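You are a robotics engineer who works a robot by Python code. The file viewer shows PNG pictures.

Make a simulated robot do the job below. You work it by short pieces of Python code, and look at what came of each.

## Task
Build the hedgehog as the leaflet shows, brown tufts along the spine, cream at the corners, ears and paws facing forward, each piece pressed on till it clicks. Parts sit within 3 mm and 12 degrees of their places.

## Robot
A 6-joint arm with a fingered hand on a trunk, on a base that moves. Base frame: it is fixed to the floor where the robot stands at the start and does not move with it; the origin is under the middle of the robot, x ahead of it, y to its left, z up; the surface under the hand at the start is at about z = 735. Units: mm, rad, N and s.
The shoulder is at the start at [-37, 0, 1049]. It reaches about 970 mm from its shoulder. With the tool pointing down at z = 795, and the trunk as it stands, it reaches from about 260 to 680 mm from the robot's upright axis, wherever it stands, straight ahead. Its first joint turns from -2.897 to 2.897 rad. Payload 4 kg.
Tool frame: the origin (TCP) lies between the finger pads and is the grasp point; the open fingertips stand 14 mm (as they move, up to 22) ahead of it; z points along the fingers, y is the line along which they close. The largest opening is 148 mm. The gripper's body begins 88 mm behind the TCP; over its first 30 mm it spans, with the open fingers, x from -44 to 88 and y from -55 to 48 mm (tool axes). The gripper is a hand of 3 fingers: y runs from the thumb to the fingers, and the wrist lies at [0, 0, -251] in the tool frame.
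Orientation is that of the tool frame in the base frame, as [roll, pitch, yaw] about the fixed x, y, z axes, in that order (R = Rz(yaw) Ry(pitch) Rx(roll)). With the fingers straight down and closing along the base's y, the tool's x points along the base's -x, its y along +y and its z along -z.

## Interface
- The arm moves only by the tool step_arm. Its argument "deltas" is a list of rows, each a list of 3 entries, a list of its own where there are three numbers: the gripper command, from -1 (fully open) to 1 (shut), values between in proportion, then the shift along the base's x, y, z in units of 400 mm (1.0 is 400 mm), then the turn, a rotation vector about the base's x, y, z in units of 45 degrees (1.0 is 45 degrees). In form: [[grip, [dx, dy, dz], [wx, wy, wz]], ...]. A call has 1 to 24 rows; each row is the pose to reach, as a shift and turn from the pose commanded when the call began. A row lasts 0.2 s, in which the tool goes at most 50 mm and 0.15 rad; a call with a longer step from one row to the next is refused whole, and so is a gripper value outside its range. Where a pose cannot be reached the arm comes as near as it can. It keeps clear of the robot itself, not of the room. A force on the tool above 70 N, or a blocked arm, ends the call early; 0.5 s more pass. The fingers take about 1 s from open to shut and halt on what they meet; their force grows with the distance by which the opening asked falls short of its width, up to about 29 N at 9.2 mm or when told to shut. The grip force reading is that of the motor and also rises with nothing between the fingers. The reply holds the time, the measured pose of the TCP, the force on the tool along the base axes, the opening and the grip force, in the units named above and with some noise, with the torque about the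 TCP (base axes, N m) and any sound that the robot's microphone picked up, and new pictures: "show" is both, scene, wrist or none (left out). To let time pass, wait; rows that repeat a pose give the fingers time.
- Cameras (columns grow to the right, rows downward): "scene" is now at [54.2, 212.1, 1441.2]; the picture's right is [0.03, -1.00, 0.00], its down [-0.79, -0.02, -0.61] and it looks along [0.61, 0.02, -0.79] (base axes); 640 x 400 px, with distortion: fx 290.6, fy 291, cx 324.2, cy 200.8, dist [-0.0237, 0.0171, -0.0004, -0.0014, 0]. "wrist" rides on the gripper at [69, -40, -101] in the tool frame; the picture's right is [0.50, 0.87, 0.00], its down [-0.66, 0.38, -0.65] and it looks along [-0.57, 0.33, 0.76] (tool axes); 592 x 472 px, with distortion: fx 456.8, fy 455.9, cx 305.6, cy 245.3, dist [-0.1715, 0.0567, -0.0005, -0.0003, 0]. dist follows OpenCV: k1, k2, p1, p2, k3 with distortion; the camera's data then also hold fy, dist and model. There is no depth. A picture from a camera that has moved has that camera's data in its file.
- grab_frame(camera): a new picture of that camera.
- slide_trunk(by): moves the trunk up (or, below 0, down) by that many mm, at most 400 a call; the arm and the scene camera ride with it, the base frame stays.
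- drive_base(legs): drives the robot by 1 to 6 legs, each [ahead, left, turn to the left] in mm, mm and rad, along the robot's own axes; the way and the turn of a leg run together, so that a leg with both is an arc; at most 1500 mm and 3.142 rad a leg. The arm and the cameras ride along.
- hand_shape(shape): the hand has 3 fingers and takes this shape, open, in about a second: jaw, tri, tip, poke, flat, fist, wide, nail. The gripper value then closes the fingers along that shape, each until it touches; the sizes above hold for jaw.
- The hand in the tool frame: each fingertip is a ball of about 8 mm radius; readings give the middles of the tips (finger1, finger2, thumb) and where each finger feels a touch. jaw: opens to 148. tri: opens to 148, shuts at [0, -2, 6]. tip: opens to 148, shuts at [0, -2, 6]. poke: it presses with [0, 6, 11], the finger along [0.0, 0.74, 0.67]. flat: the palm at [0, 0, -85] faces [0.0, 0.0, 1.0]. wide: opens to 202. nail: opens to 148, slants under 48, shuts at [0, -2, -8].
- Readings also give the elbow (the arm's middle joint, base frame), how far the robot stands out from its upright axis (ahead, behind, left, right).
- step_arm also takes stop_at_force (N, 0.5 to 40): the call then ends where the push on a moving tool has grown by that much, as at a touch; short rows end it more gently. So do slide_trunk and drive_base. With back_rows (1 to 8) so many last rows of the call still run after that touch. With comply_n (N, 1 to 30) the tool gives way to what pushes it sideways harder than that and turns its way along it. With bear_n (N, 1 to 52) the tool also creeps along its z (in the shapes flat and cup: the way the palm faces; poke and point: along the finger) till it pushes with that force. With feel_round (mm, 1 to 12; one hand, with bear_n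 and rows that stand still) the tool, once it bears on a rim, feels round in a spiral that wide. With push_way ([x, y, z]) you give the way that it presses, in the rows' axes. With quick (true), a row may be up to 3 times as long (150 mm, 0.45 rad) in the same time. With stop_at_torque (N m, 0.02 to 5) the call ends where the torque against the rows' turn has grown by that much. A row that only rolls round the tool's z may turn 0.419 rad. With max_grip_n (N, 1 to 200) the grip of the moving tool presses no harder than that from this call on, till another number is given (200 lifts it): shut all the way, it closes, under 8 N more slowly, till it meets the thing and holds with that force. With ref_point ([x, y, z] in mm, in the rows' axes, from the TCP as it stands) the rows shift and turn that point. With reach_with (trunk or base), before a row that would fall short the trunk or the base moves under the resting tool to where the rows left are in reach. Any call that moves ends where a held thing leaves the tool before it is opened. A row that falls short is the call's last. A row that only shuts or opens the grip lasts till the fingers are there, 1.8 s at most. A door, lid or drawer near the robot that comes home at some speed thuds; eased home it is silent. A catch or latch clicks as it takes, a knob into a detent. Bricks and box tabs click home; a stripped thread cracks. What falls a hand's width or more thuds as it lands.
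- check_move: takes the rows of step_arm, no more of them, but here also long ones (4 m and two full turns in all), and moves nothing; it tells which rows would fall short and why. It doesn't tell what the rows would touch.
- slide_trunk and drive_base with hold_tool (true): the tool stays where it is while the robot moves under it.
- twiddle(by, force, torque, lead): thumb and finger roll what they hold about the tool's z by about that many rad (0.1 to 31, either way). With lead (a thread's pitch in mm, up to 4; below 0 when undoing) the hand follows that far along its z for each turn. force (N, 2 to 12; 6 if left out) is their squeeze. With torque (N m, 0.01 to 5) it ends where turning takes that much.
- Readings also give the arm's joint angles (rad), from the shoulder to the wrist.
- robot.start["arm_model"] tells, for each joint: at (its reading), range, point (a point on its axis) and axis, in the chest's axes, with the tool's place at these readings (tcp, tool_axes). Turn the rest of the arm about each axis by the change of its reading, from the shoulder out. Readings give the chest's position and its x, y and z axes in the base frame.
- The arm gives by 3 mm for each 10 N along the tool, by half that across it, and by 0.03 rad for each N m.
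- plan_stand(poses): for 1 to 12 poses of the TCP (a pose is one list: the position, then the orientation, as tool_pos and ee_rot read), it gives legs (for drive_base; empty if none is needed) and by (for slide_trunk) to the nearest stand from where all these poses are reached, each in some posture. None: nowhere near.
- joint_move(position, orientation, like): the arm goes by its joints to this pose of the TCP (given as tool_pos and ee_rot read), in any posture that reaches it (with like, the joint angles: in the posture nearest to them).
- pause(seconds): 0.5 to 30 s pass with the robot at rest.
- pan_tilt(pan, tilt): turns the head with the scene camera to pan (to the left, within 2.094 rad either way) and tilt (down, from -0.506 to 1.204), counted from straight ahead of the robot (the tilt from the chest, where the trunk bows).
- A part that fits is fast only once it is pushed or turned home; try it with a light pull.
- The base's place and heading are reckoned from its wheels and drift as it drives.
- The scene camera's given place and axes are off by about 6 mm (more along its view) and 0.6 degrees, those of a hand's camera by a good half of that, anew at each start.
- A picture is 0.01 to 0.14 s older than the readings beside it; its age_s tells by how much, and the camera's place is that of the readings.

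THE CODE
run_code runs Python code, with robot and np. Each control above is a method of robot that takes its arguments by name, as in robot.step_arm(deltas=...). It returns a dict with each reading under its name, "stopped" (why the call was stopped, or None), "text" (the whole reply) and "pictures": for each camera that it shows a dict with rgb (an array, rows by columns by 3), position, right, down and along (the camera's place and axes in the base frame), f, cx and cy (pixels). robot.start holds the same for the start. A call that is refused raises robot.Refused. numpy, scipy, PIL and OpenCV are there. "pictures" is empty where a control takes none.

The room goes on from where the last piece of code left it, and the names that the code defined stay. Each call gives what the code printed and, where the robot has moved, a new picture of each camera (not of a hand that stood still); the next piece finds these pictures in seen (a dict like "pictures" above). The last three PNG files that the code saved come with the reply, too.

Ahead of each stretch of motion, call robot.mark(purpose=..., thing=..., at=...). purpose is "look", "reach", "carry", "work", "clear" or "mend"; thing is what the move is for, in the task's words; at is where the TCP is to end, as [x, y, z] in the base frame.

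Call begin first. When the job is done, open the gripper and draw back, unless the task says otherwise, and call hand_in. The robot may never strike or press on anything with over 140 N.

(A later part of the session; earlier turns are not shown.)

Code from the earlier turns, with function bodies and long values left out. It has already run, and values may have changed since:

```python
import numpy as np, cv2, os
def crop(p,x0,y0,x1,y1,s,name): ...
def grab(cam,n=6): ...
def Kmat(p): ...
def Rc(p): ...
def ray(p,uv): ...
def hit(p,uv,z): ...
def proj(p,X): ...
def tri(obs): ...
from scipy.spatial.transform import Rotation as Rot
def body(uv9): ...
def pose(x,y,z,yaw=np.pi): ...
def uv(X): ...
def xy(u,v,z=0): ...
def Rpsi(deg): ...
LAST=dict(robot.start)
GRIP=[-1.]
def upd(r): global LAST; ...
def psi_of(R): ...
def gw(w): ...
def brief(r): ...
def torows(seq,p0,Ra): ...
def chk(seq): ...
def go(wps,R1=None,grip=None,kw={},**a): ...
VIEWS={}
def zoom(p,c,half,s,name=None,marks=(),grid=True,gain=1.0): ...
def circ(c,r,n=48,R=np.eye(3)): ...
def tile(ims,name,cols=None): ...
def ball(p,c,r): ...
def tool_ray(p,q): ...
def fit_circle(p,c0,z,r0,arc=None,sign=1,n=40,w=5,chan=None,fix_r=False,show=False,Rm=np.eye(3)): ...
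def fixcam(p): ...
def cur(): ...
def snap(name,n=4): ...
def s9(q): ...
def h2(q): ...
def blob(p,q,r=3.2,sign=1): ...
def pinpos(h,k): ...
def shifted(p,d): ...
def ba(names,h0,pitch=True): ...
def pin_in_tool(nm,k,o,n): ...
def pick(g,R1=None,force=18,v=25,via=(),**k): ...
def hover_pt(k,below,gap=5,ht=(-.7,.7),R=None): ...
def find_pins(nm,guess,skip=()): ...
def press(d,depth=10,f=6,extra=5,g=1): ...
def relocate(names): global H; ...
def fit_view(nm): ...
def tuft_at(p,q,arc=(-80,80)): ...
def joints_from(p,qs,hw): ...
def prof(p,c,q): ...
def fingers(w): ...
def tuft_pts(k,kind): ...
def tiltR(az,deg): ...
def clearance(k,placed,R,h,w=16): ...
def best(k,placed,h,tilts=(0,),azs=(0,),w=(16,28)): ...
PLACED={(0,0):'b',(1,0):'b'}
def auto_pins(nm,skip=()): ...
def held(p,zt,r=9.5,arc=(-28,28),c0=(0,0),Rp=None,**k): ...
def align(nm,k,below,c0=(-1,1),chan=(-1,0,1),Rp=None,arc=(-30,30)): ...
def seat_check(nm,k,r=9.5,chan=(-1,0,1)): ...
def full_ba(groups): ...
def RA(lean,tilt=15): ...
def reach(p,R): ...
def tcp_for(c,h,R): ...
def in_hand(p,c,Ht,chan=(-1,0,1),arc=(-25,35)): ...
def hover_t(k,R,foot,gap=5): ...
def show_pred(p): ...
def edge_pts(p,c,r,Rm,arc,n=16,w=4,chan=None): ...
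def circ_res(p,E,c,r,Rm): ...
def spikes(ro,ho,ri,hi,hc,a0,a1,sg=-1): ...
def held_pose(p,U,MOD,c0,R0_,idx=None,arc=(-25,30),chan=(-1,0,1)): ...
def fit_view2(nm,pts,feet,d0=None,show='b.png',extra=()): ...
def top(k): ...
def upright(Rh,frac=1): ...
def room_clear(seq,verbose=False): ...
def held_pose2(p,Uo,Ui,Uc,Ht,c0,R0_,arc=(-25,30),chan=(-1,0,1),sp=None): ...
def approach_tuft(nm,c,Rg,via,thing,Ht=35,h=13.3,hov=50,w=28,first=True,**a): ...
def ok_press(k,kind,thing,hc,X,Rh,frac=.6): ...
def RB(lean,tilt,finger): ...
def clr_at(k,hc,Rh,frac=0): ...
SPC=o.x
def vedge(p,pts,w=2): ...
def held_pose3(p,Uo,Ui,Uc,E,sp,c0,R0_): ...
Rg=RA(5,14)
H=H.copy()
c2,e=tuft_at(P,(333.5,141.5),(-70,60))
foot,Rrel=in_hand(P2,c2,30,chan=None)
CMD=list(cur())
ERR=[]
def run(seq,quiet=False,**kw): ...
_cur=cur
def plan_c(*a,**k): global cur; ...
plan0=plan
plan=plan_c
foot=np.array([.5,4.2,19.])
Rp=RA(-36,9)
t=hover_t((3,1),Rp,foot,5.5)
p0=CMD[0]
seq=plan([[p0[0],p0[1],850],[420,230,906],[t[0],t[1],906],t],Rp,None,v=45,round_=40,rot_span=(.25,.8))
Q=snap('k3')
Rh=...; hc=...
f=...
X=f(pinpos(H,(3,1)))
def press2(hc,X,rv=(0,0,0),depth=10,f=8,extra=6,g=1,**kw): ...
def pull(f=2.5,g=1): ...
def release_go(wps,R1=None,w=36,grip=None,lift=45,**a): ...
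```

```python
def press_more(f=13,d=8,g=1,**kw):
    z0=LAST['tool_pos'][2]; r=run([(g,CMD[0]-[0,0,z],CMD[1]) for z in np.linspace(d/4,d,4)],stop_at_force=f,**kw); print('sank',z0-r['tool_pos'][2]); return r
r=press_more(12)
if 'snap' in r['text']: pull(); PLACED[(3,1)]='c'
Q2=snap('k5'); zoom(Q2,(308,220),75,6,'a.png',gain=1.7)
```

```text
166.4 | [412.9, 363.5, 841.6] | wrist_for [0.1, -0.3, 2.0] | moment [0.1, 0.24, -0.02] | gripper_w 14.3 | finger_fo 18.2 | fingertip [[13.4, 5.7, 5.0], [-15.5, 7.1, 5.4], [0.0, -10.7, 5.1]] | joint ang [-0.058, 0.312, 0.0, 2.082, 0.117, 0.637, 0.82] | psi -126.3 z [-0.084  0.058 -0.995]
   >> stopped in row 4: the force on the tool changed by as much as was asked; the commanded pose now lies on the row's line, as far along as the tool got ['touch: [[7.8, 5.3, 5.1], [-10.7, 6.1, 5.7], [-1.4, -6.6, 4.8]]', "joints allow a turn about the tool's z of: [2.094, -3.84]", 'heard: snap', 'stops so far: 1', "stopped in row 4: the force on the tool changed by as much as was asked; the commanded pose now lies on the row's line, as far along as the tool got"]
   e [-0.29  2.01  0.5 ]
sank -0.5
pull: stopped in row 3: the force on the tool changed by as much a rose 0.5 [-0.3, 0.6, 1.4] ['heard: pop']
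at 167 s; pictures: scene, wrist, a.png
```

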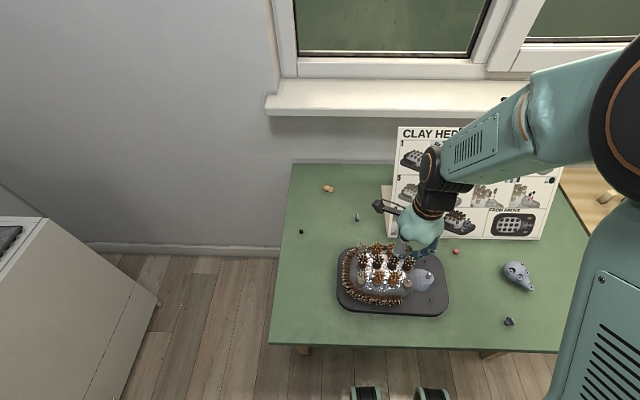

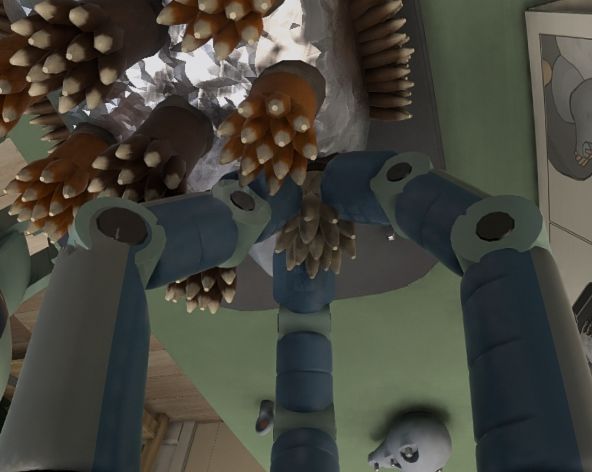

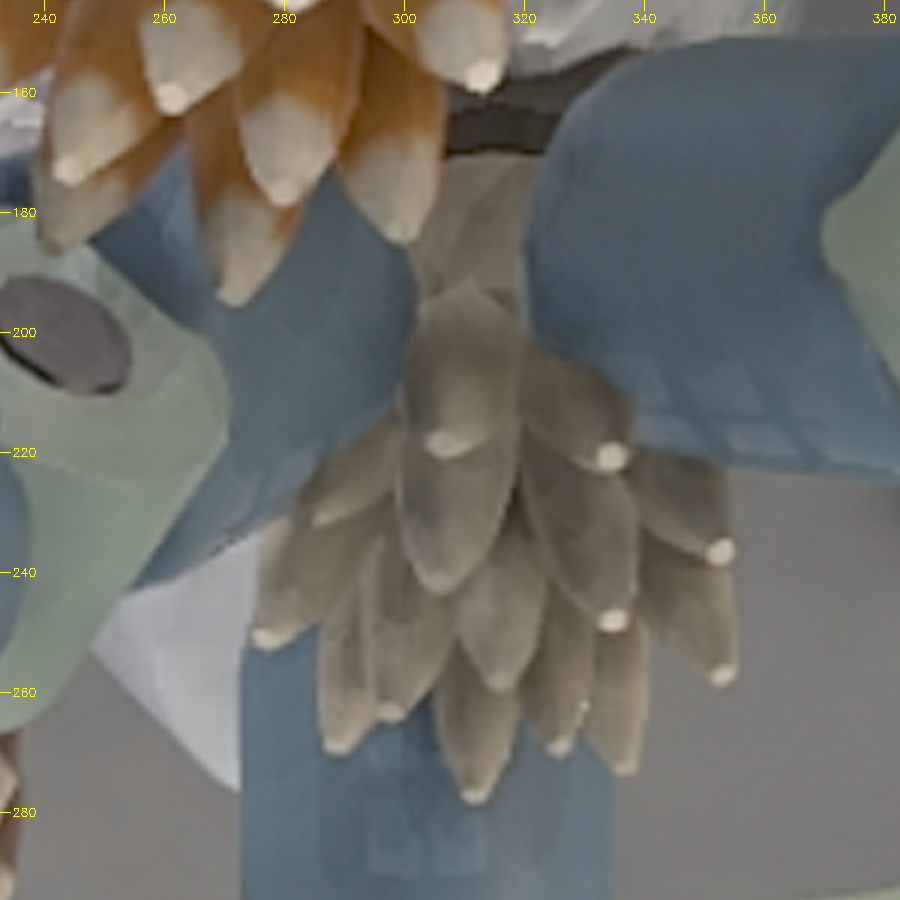

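```python
PLACED.pop((3,1),None)
Q=VIEWS['k5']
hc,Rh=held_pose3(Q,[(307,218.6),(334.5,220.7),(352.7,236.5),(353,257.3),(337,273),(311.7,277.4),(288.8,269.2),(276.8,251),(285.5,231.5)],[(305.3,242.3),(334.7,248),(326,269.2),(297.7,263.3)],(316,258.5),[(308,170.8),(311,170.3),(314,170.1),(317,170.2),(320,170.4)],SPC[:5],Q['tcp']+Q['Rt']@foot,Q['Rt']@Rrel)
show_pred(Q)
```

```text
foot [413.37 360.98 821.89] tool [-0.3   3.76 19.42] axis [ 0.082 -0.049  0.995] tilt 5.5 rms 1.03
at 167 s; pictures: a.png, b.png
```

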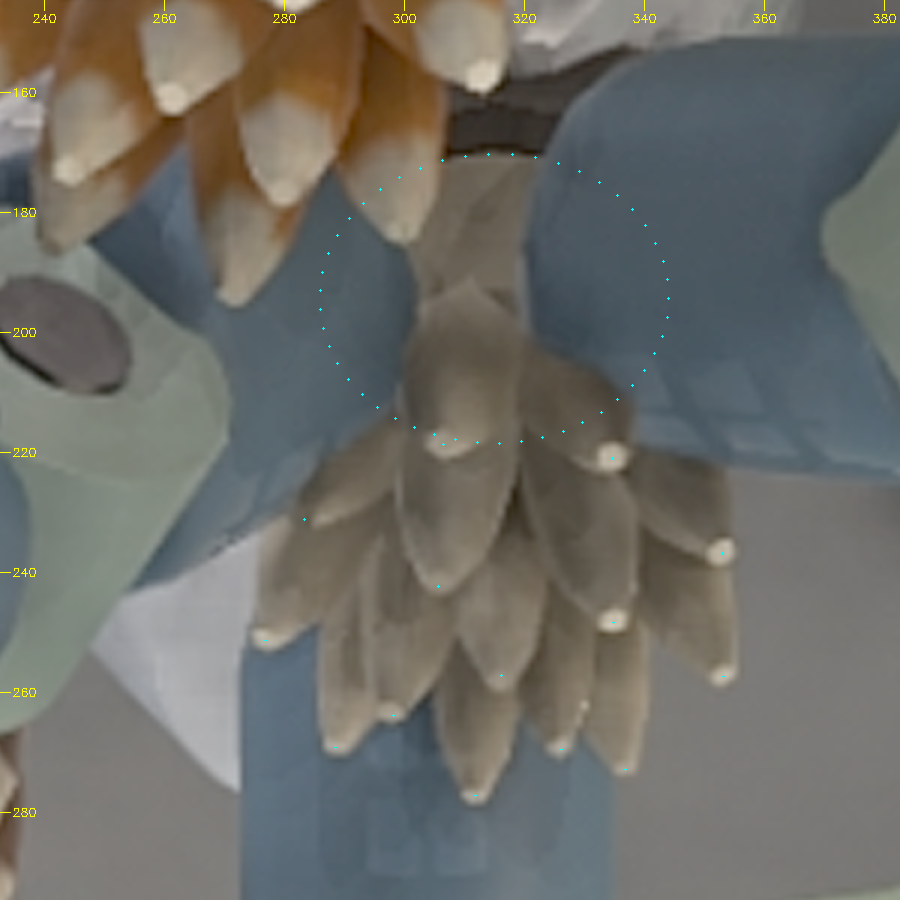

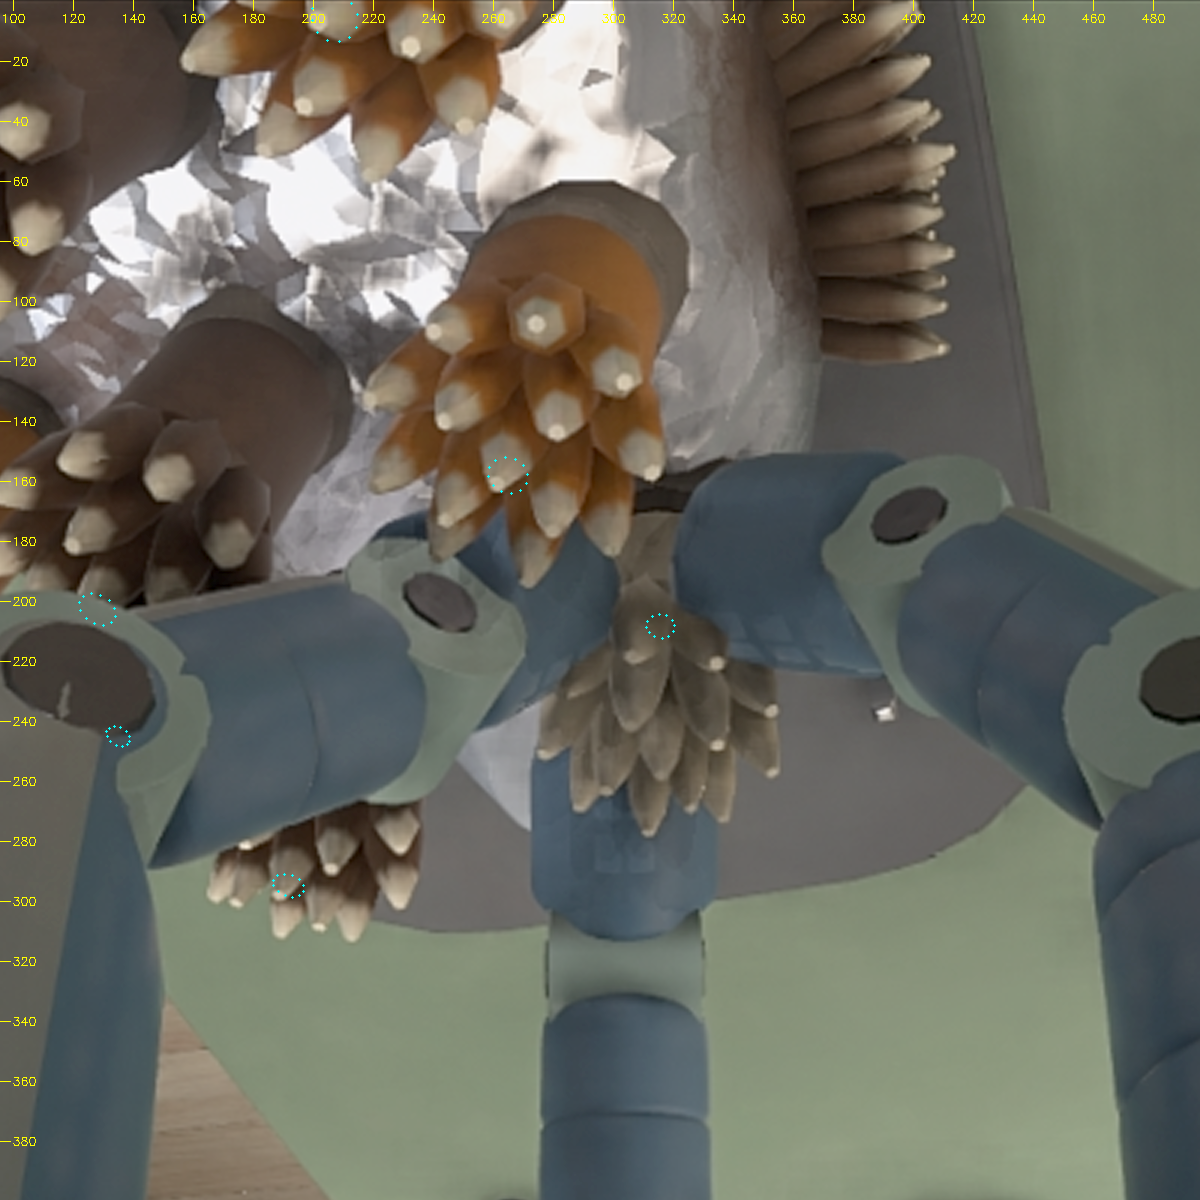

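```python
f=fit_view2('k5',[(top((2,1)),(261.5,161)),(top((3,0)),(188.5,297))],[((2,1),(-55,55)),((2,0),(-50,50))],show=None)
X=f(pinpos(H,(3,1))); print(X,hc-X)
Rn=RA(-36,13); t=tcp_for(X-[0,0,10],20.5,Rn)+Rn@np.array([0,-1.0,0]); print(t,CMD[0],cur()[0])
robot.mark(purpose='mend',thing='cream tuft',at=list(t))
p0,Ra=CMD; Rm_=Rot.from_matrix([Ra,Rn]).mean().as_matrix()
seq=[(gw(23),p0.copy(),Ra),(gw(23),p0*.4+t*.6,Rm_),(gw(23),t,Rn),(gw(23),t,Rn),(1,t,Rn)]
r=run(seq,max_grip_n=14)
Q=snap('k6'); zoom(Q,(308,220),75,6,'a.png',gain=1.7)
```

```text
view off [ 0.59 -0.04 -1.07] [-0.21  0.13  0.07] pt res [[-0.0, -0.3], [0.2, 0.1]] rms 0.93
[413.44 359.96 829.14] [-0.07  1.03 -7.25]
[413.75 359.74 845.71] [413.19 361.49 842.1 ] [412.17 362.31 841.6 ]
169.7 | [414.5, 358.6, 844.1] | wrist_for [0.5, -0.1, 0.3] | moment [0.01, 0.0, 0.01] | gripper_w 18.9 | finger_fo 11.6 | fingertip [[15.3, 7.6, 5.2], [-13.0, 7.1, 5.2], [-0.7, -14.2, 5.3]] | joint ang [0.007, 0.346, 0.0, 2.021, 0.251, 0.761, 0.658] | psi -126.4 z [-0.18   0.133 -0.975]
   >> None ['mean force: [-0.12, 0.09, 0.06]', 'touch: [[9.7, 6.8, 4.9], [-7.8, 5.5, 5.6], [1.0, -8.3, 2.6]]', "joints allow a turn about the tool's z of: [2.269, -3.665]", 'stops so far: 1']
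   e [ 0.75 -1.14 -1.61]
at 170 s; pictures: scene, wrist, a.png
```

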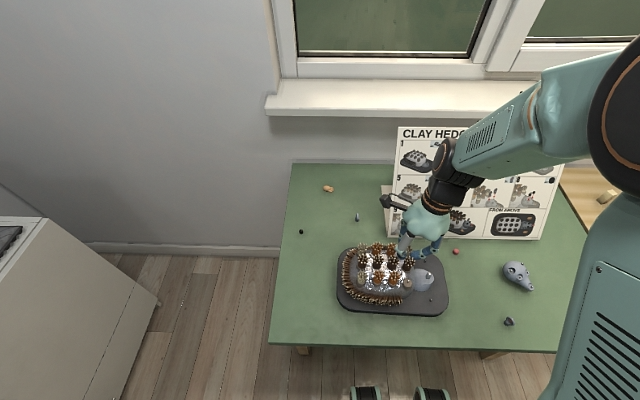

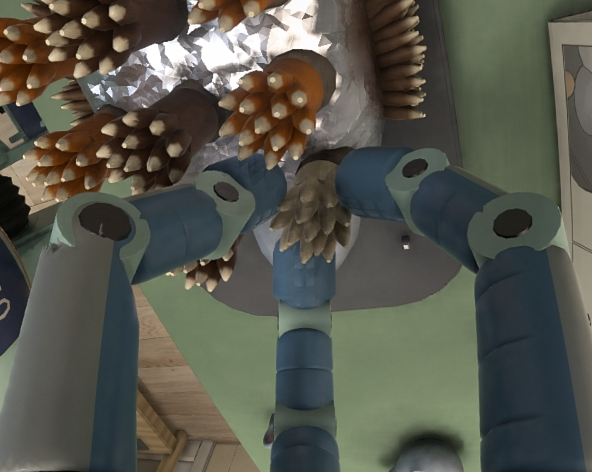

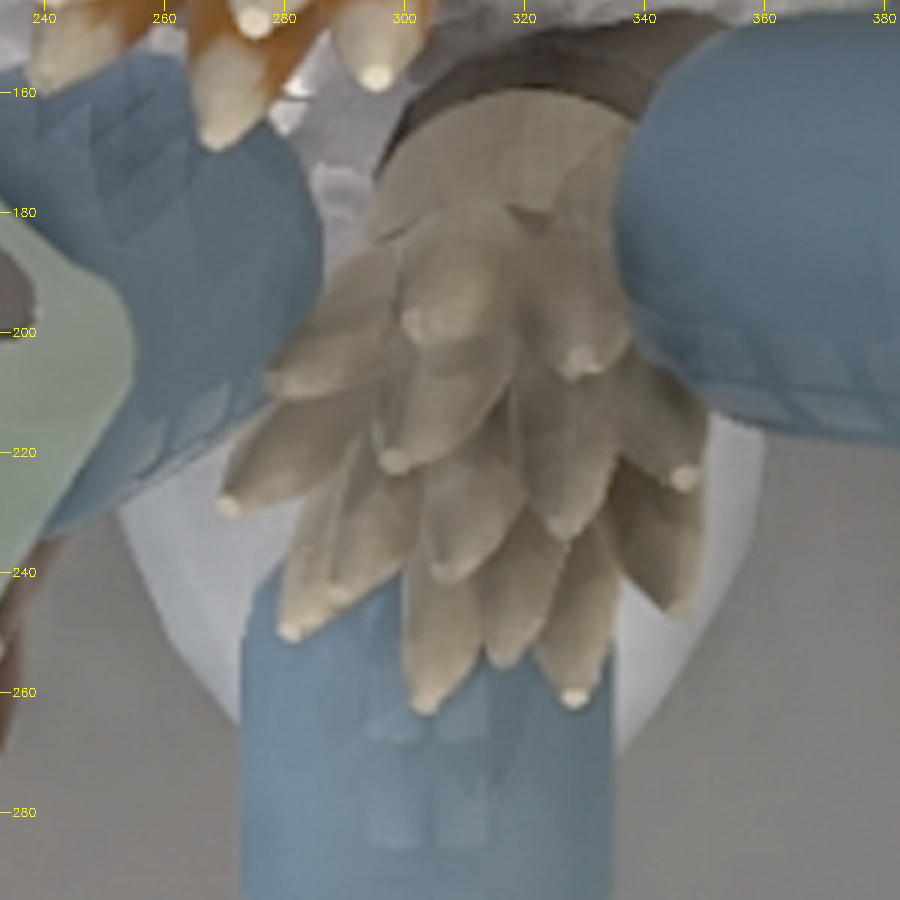

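```python
robot.mark(purpose='work',thing='cream tuft',at=[414,359,841])
r=press_more(9,8,max_grip_n=18)
if 'snap' in r['text']:
    r=pull()
    if 'pop' not in r['text']: PLACED[(3,1)]='c'
Q=snap('k7'); show_pred(Q)
```

```text
171.3 | [413.3, 360.1, 841.0] | wrist_for [-0.9, 0.2, 0.9] | moment [-0.01, -0.09, 0.02] | gripper_w 19.4 | finger_fo 17.8 | fingertip [[13.6, 8.1, 3.6], [-12.4, 5.2, 3.8], [-0.2, -14.2, 4.2]] | joint ang [0.005, 0.353, 0.0, 2.023, 0.251, 0.75, 0.656] | psi -126.3 z [-0.178  0.133 -0.975]
   >> stopped in row 4: the force on the tool changed by as much as was asked; the commanded pose now lies on the row's line, as far along as the tool got ['touch: [[10.4, 5.4, 5.0], [-8.5, 5.1, 4.4], [1.4, -7.5, 3.4]]', "joints allow a turn about the tool's z of: [2.269, -3.665]", 'heard: snap', 'stops so far: 1', "stopped in row 4: the force on the tool changed by as much as was asked; the commanded pose now lies on the row's line, as far along as the tool got"]
   e [-0.45  0.36  0.  ]
sank 3.1000000000000227
pull: None rose 4.6 [0.6, -1.3, 0.2] ['heard: pop']
at 172 s; pictures: scene, wrist, b.png
```

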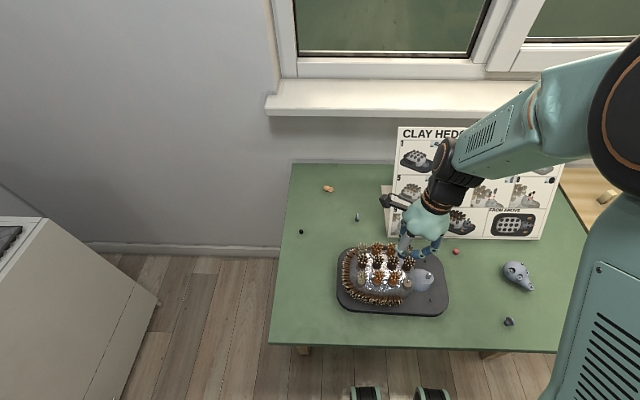

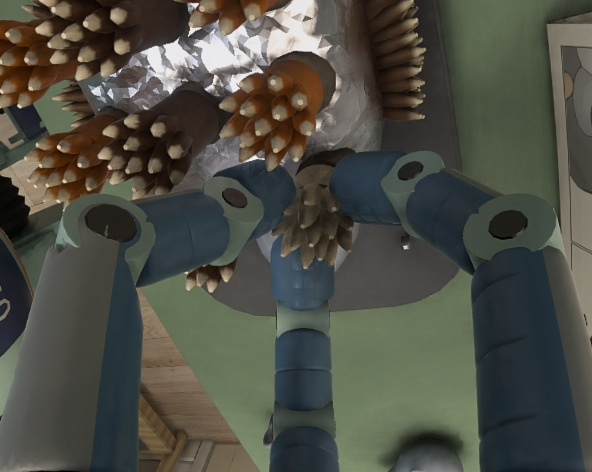

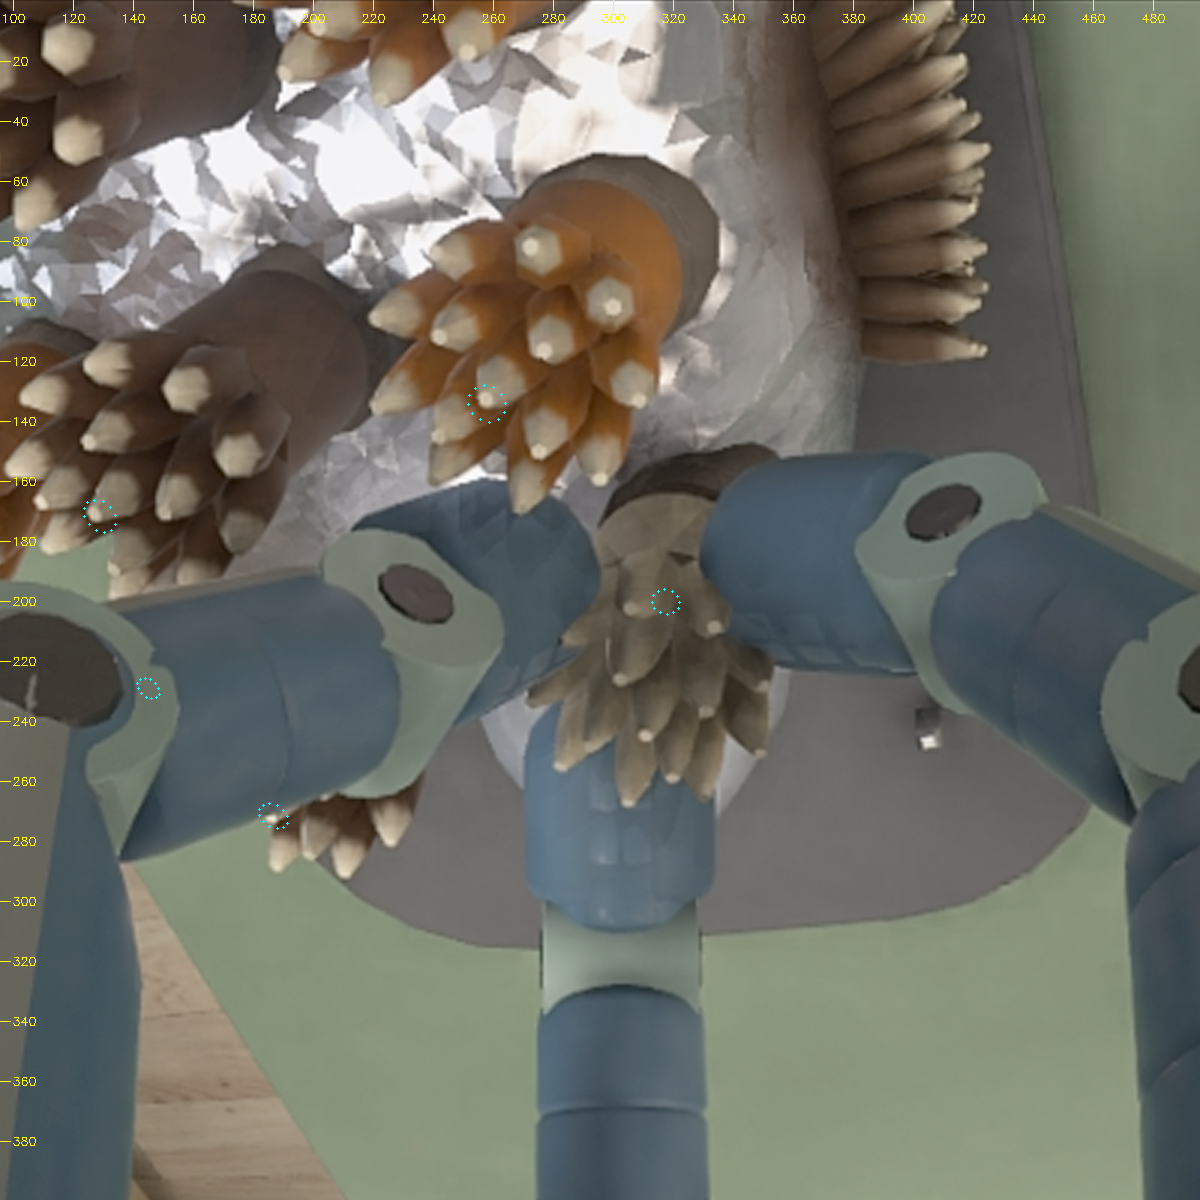

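```python
robot.mark(purpose='mend',thing='cream tuft',at=list(CMD[0]+[0,0,11]))
r=run(plan([CMD[0]+[0,0,11]],None,None,v=6))
Q=snap('k8'); show_pred(Q); zoom(Q,(308,210),75,7,'a.png',gain=1.7)
```

```text
173.1 | [413.6, 359.9, 855.5] | wrist_for [0.5, -0.1, 0.7] | moment [0.0, 0.02, -0.01] | gripper_w 18.9 | finger_fo 17.9 | fingertip [[15.6, 8.4, 4.9], [-12.8, 7.6, 4.0], [0.8, -12.5, 3.4]] | joint ang [0.005, 0.321, 0.0, 2.016, 0.243, 0.791, 0.67] | psi -126.4 z [-0.18   0.133 -0.975]
   >> None ['touch: [[10.3, 7.1, 5.8], [-7.7, 6.7, 4.8], [0.7, -6.5, 3.7]]', "joints allow a turn about the tool's z of: [2.269, -3.665]", 'stops so far: 1']
   e [-0.15  0.16 -1.3 ]
at 173 s; pictures: scene, wrist, b.png, a.png
```

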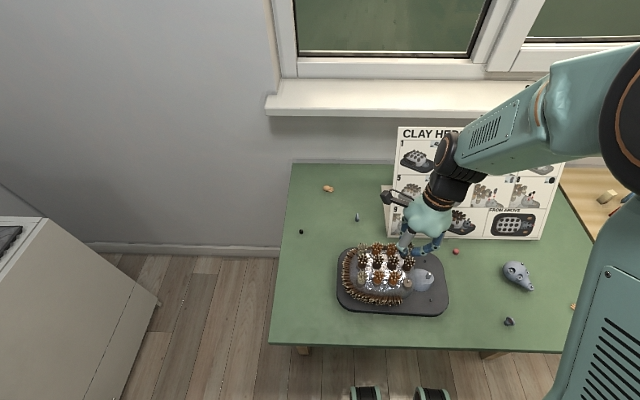

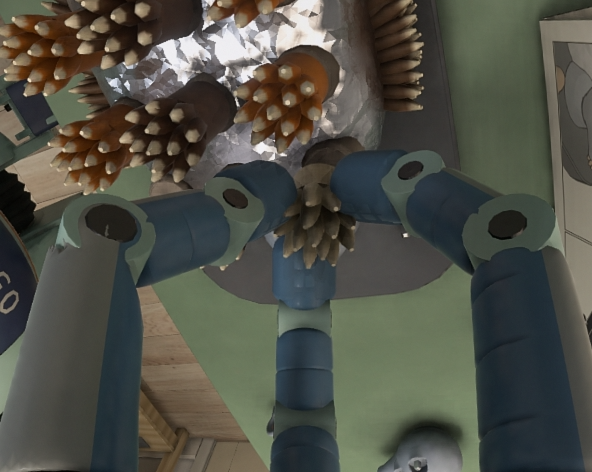

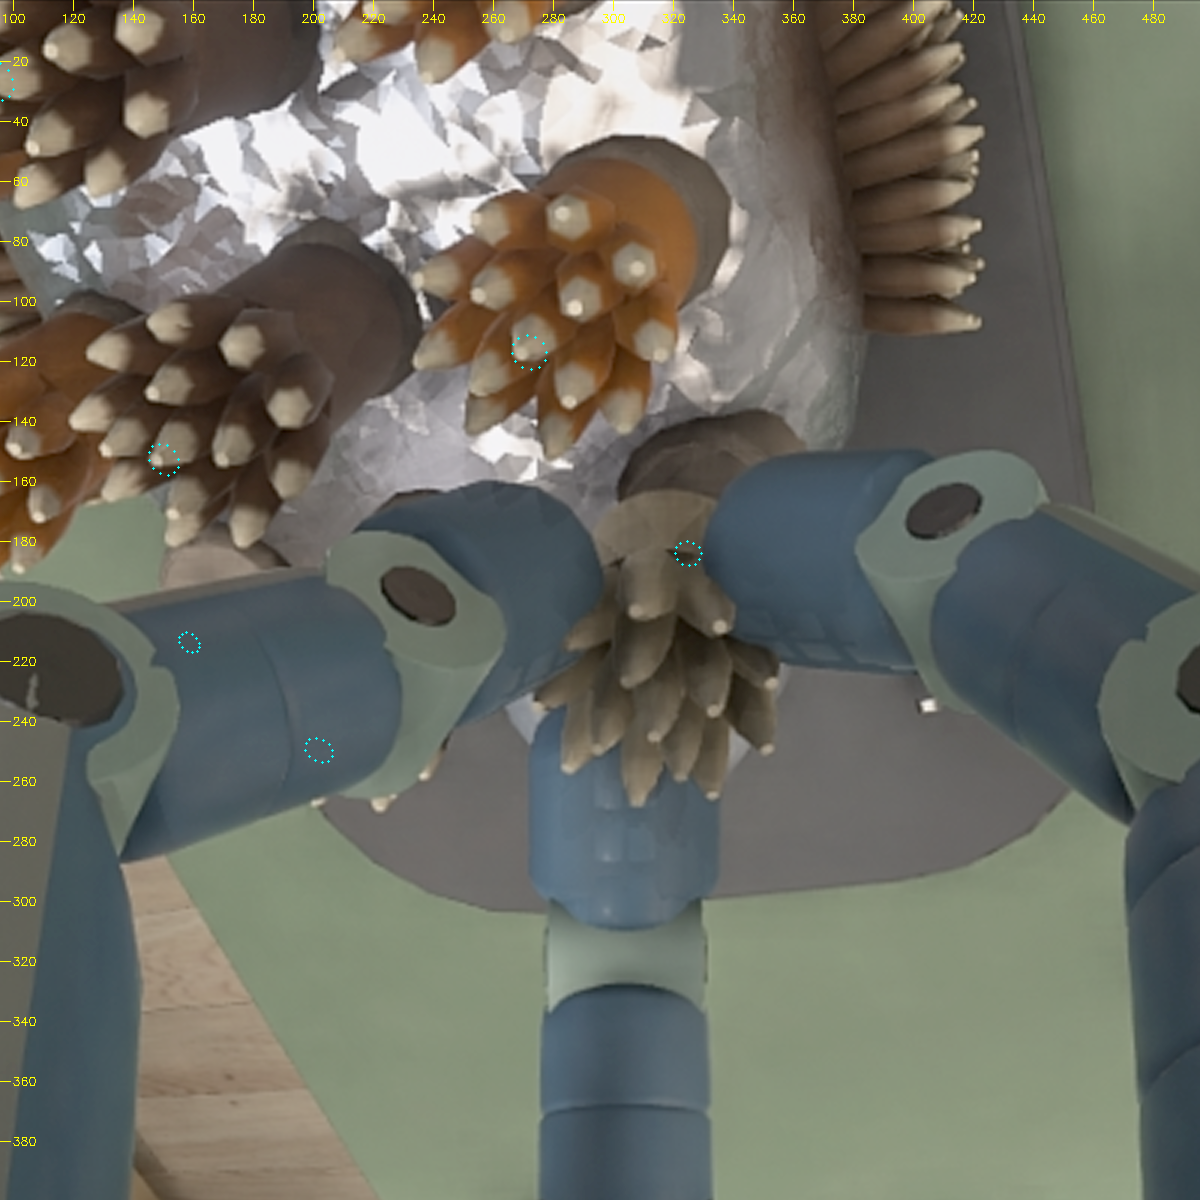

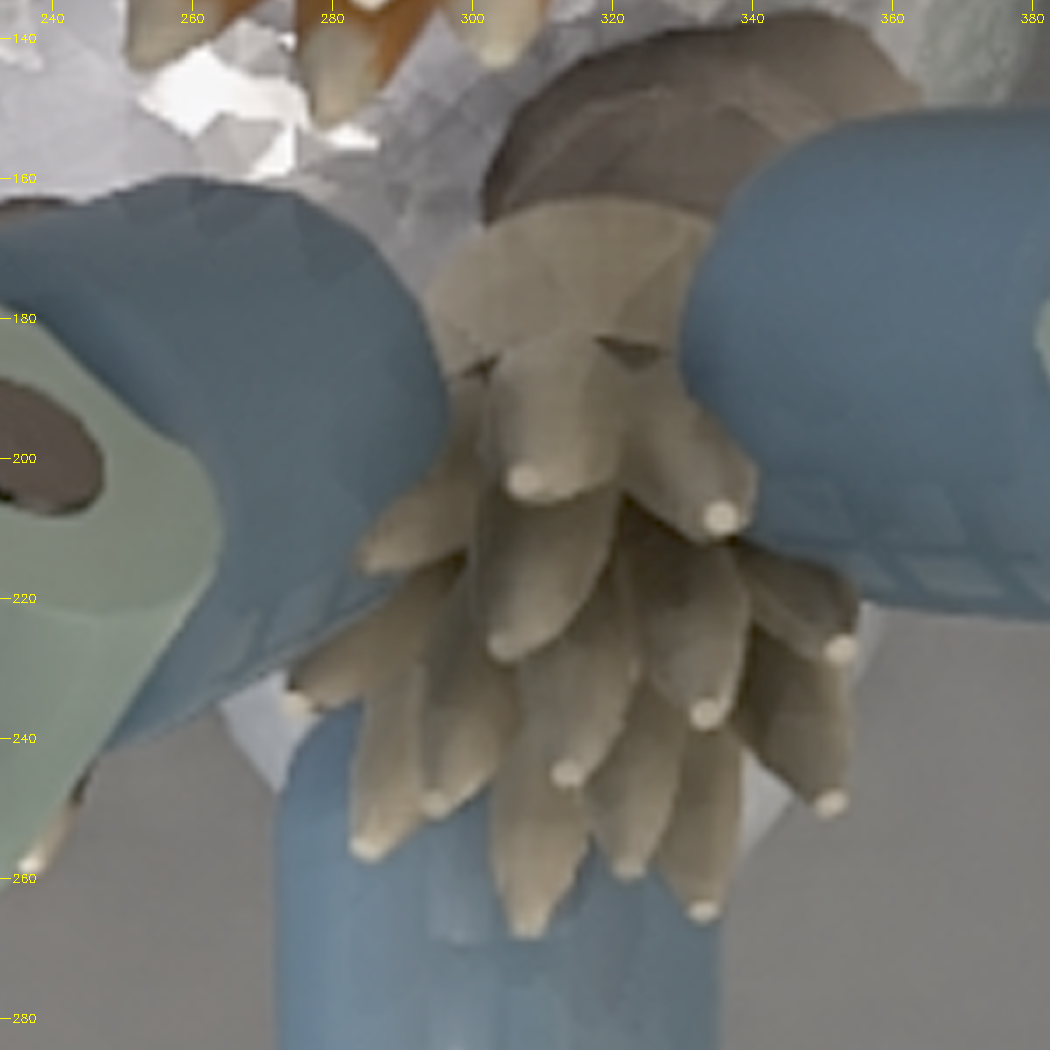

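```python
hc,Rh=held_pose3(Q,[(307.5,203.2),(335.5,208.4),(352.7,227.3),(351.3,249.2),(333.2,264.7),(308,267.7),(285,255.8),(274.8,235),(284.8,215)],[(304,227.5),(333.4,236.5),(322.4,259),(294.8,249.5)],(313.6,245),[(303,166.3),(307,164.5),(311,163.3),(315,162.7),(319,162.6),(323,162.8),(327,163.5),(331,164.6)],SPC[:5],Q['tcp']+Q['Rt']@[0,4.5,23],Q['Rt']@Rrel)
f=fit_view2('k8',[(top((2,1)),(270.8,117.2)),(top((2,0)),(148.3,152.3))],[((2,1),(-55,55)),((2,0),(-50,50)),((2,-1),(-30,30))],show=None)
X=f(pinpos(H,(3,1))); print(X,X-hc,clr_at((3,1),hc,Rh,0),clr_at((3,1),hc,Rh,.5),clr_at((3,1),hc,Rh,1))
```

```text
foot [413.3  361.39 834.8 ] tool [ 1.93  4.08 20.42] axis [ 0.117 -0.056  0.992] tilt 7.4 rms 0.77
view off [ 0.13 -0.19 -0.98] [0.17 0.27 0.3 ] pt res [[0.3, 0.1], [0.0, 0.1]] rms 2.04
[414.   359.98 829.07] [ 0.7  -1.41 -5.73] [3.0, 15.2, 13.1] [1.5, 14.4, 12.3] [-1.8, 13.6, 11.4]
at 173 s; pictures: a.png
```

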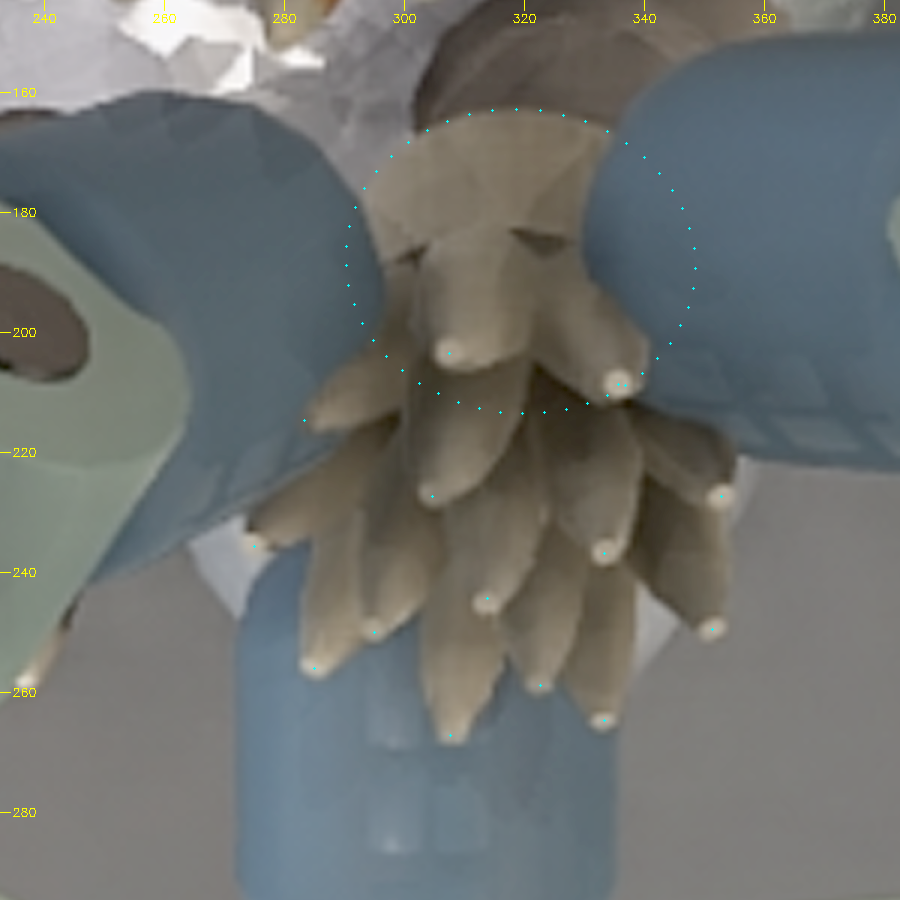

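```python
robot.mark(purpose='work',thing='cream tuft',at=[414,359,839])
r=press2(hc,X,upright(Rh,.6),f=10,extra=7,max_grip_n=15)
Q=snap('k9'); show_pred(Q); zoom(Q,(308,210),75,7,'a.png',gain=1.7)
```

```text
175.7 | [411.3, 360.9, 841.6] | wrist_for [0.3, 1.0, 3.8] | moment [-0.02, -0.01, 0.03] | gripper_w 19.3 | finger_fo 15.3 | fingertip [[13.9, 8.1, 3.9], [-12.8, 7.6, 4.0], [0.4, -13.6, 4.3]] | joint ang [-0.026, 0.318, 0.0, 2.077, 0.19, 0.66, 0.73] | psi -126.2 z [-0.111  0.095 -0.989]
   >> stopped in row 10: the force on the tool changed by as much as was asked; the commanded pose now lies on the row's line, as far along as the tool got ['touch: [[9.6, 7.1, 5.1], [-8.5, 5.5, 4.6], [0.3, -7.1, 3.1]]', "joints allow a turn about the tool's z of: [2.269, -3.665]", 'heard: snap', 'stops so far: 1', "stopped in row 10: the force on the tool changed by as much as was asked; the commanded pose now lies on the row's line, as far along as the tool got"]
   e [-1.13  2.02  0.  ]
foot minus pin top [-0.58  2.05 -8.24]
at 176 s; pictures: scene, wrist, b.png, a.png
```

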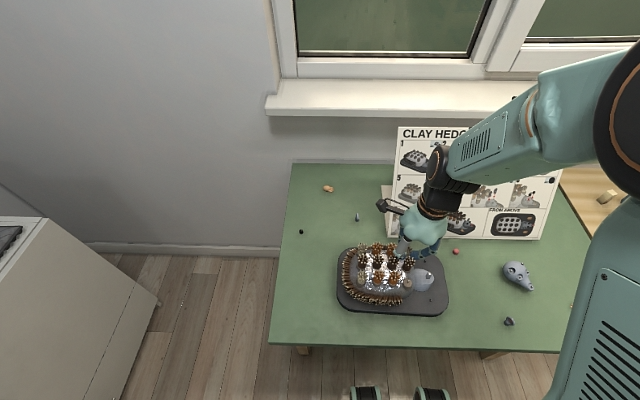

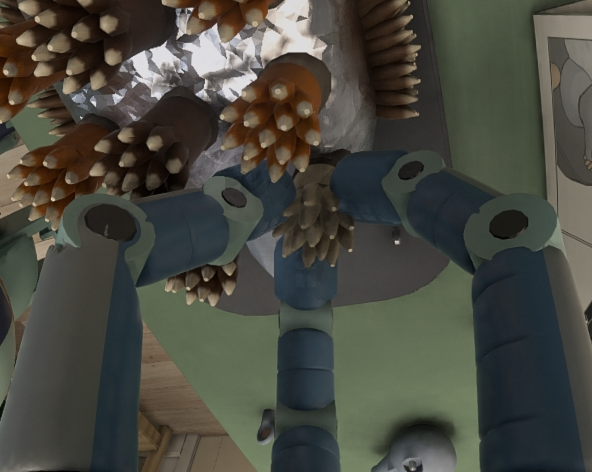

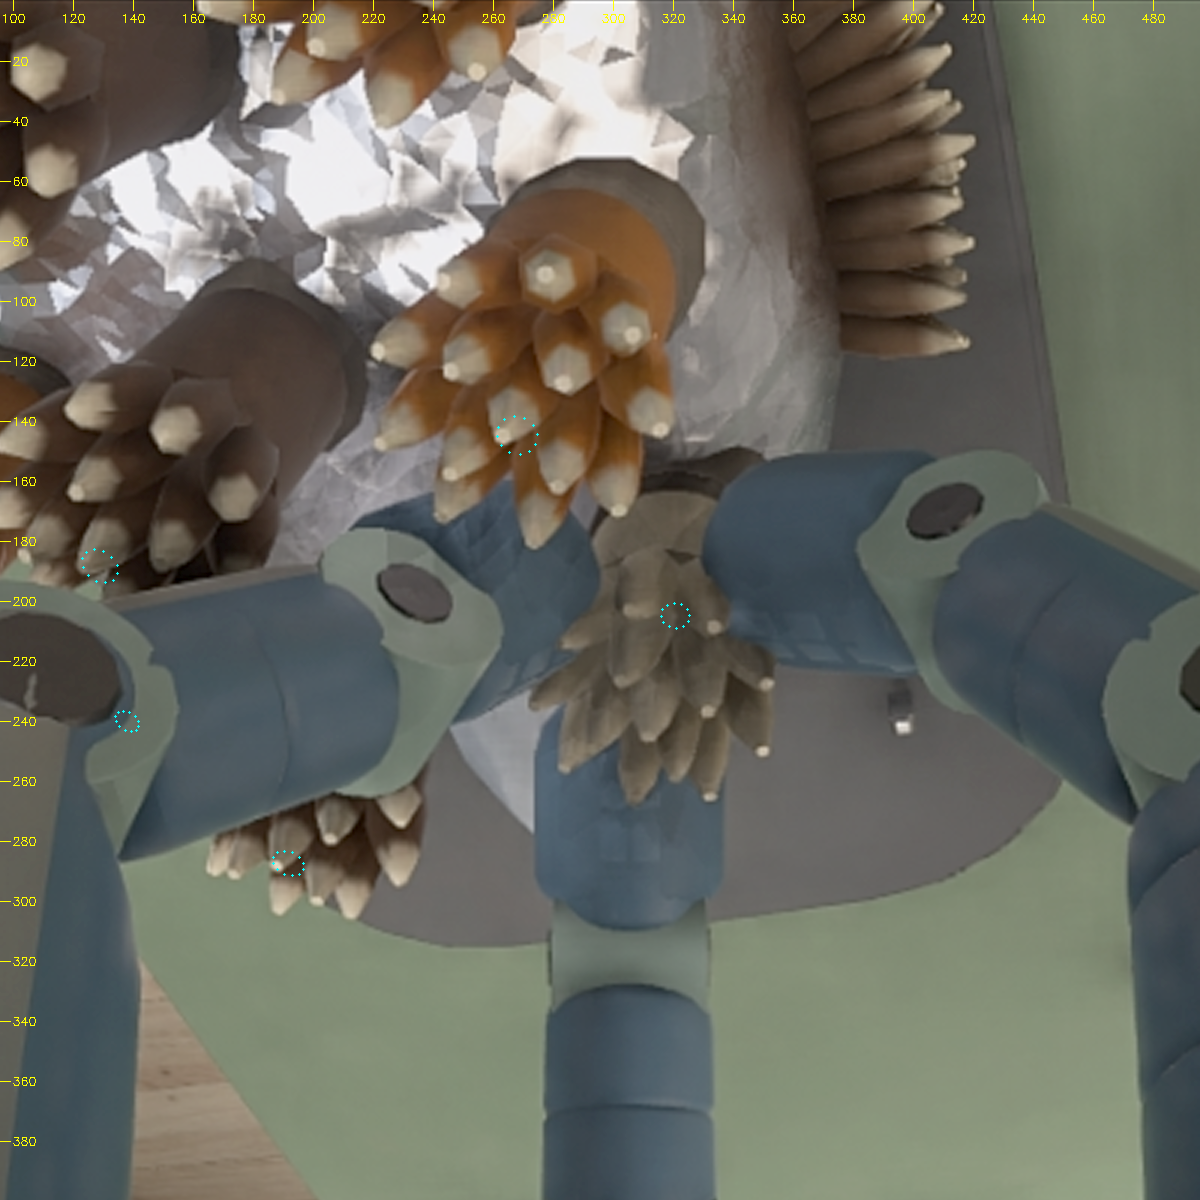

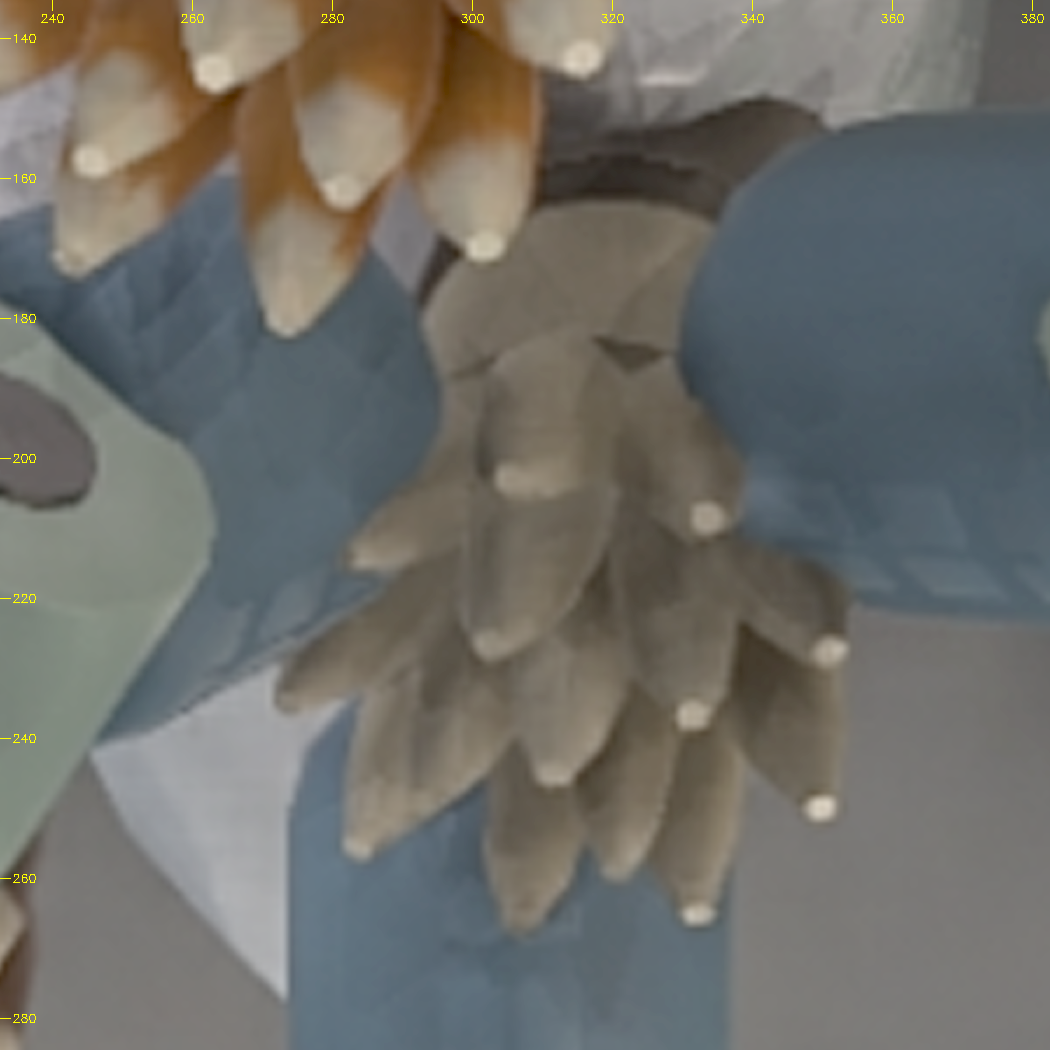

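```python
f=fit_view2('k9',[(top((2,1)),(263.2,145)),(top((3,0)),(188,288))],[((2,1),(-55,55)),((2,0),(-50,50))],show=None)
X=f(pinpos(H,(3,1)))
hc,Rh=held_pose3(Q,[(305.5,202.8),(333.7,208.5),(351.2,227.5),(349.8,249.8),(332.2,265),(307,267),(284,256),(273.7,235.3),(283.2,214.3)],[(302,227.3),(331.5,236.7),(321,259.5)],(311.7,245.5),[(309,164.3),(312,163.7),(315,163.3),(319,163.1),(323,163.3),(327,164),(331,165)],SPC[:5],Q['tcp']+Q['Rt']@[0,4.5,22],Q['Rt']@Rrel)
print(hc-X)
for dz in (6,7,8,9,10): print(dz,proj(Q,circ(X-[0,0,dz],9.5)).min(0),proj(Q,X+[0,0,30.35-dz])[0])
zoom(Q,(318,175),35,12,'a.png',gain=2,marks=[proj(Q,circ(X-[0,0,10],9.5))])
tile([zoom(VIEWS[n],(318,175),40,6,gain=2) for n in('i4','j5','k4','k5','k6','k9')],'b.png',3)
```

```text
view off [ 0.78 -0.46 -0.76] [-0.2   0.05 -0.03] pt res [[0.1, -0.1], [-0.1, 0.0]] rms 1.17
foot [413.35 360.87 820.  ] tool [ 2.09  4.57 20.27] axis [ 0.013 -0.009  1.   ] tilt 0.9 rms 0.78
[ 0.11  0.5  -8.84]
6 [290.4  168.54] [308.89 251.22]
7 [290.85 167.12] [309.31 249.02]
8 [291.3  165.72] [309.73 246.84]
9 [291.74 164.33] [310.14 244.69]
10 [292.18 162.96] [310.55 242.57]
at 176 s; pictures: a.png, b.png
```

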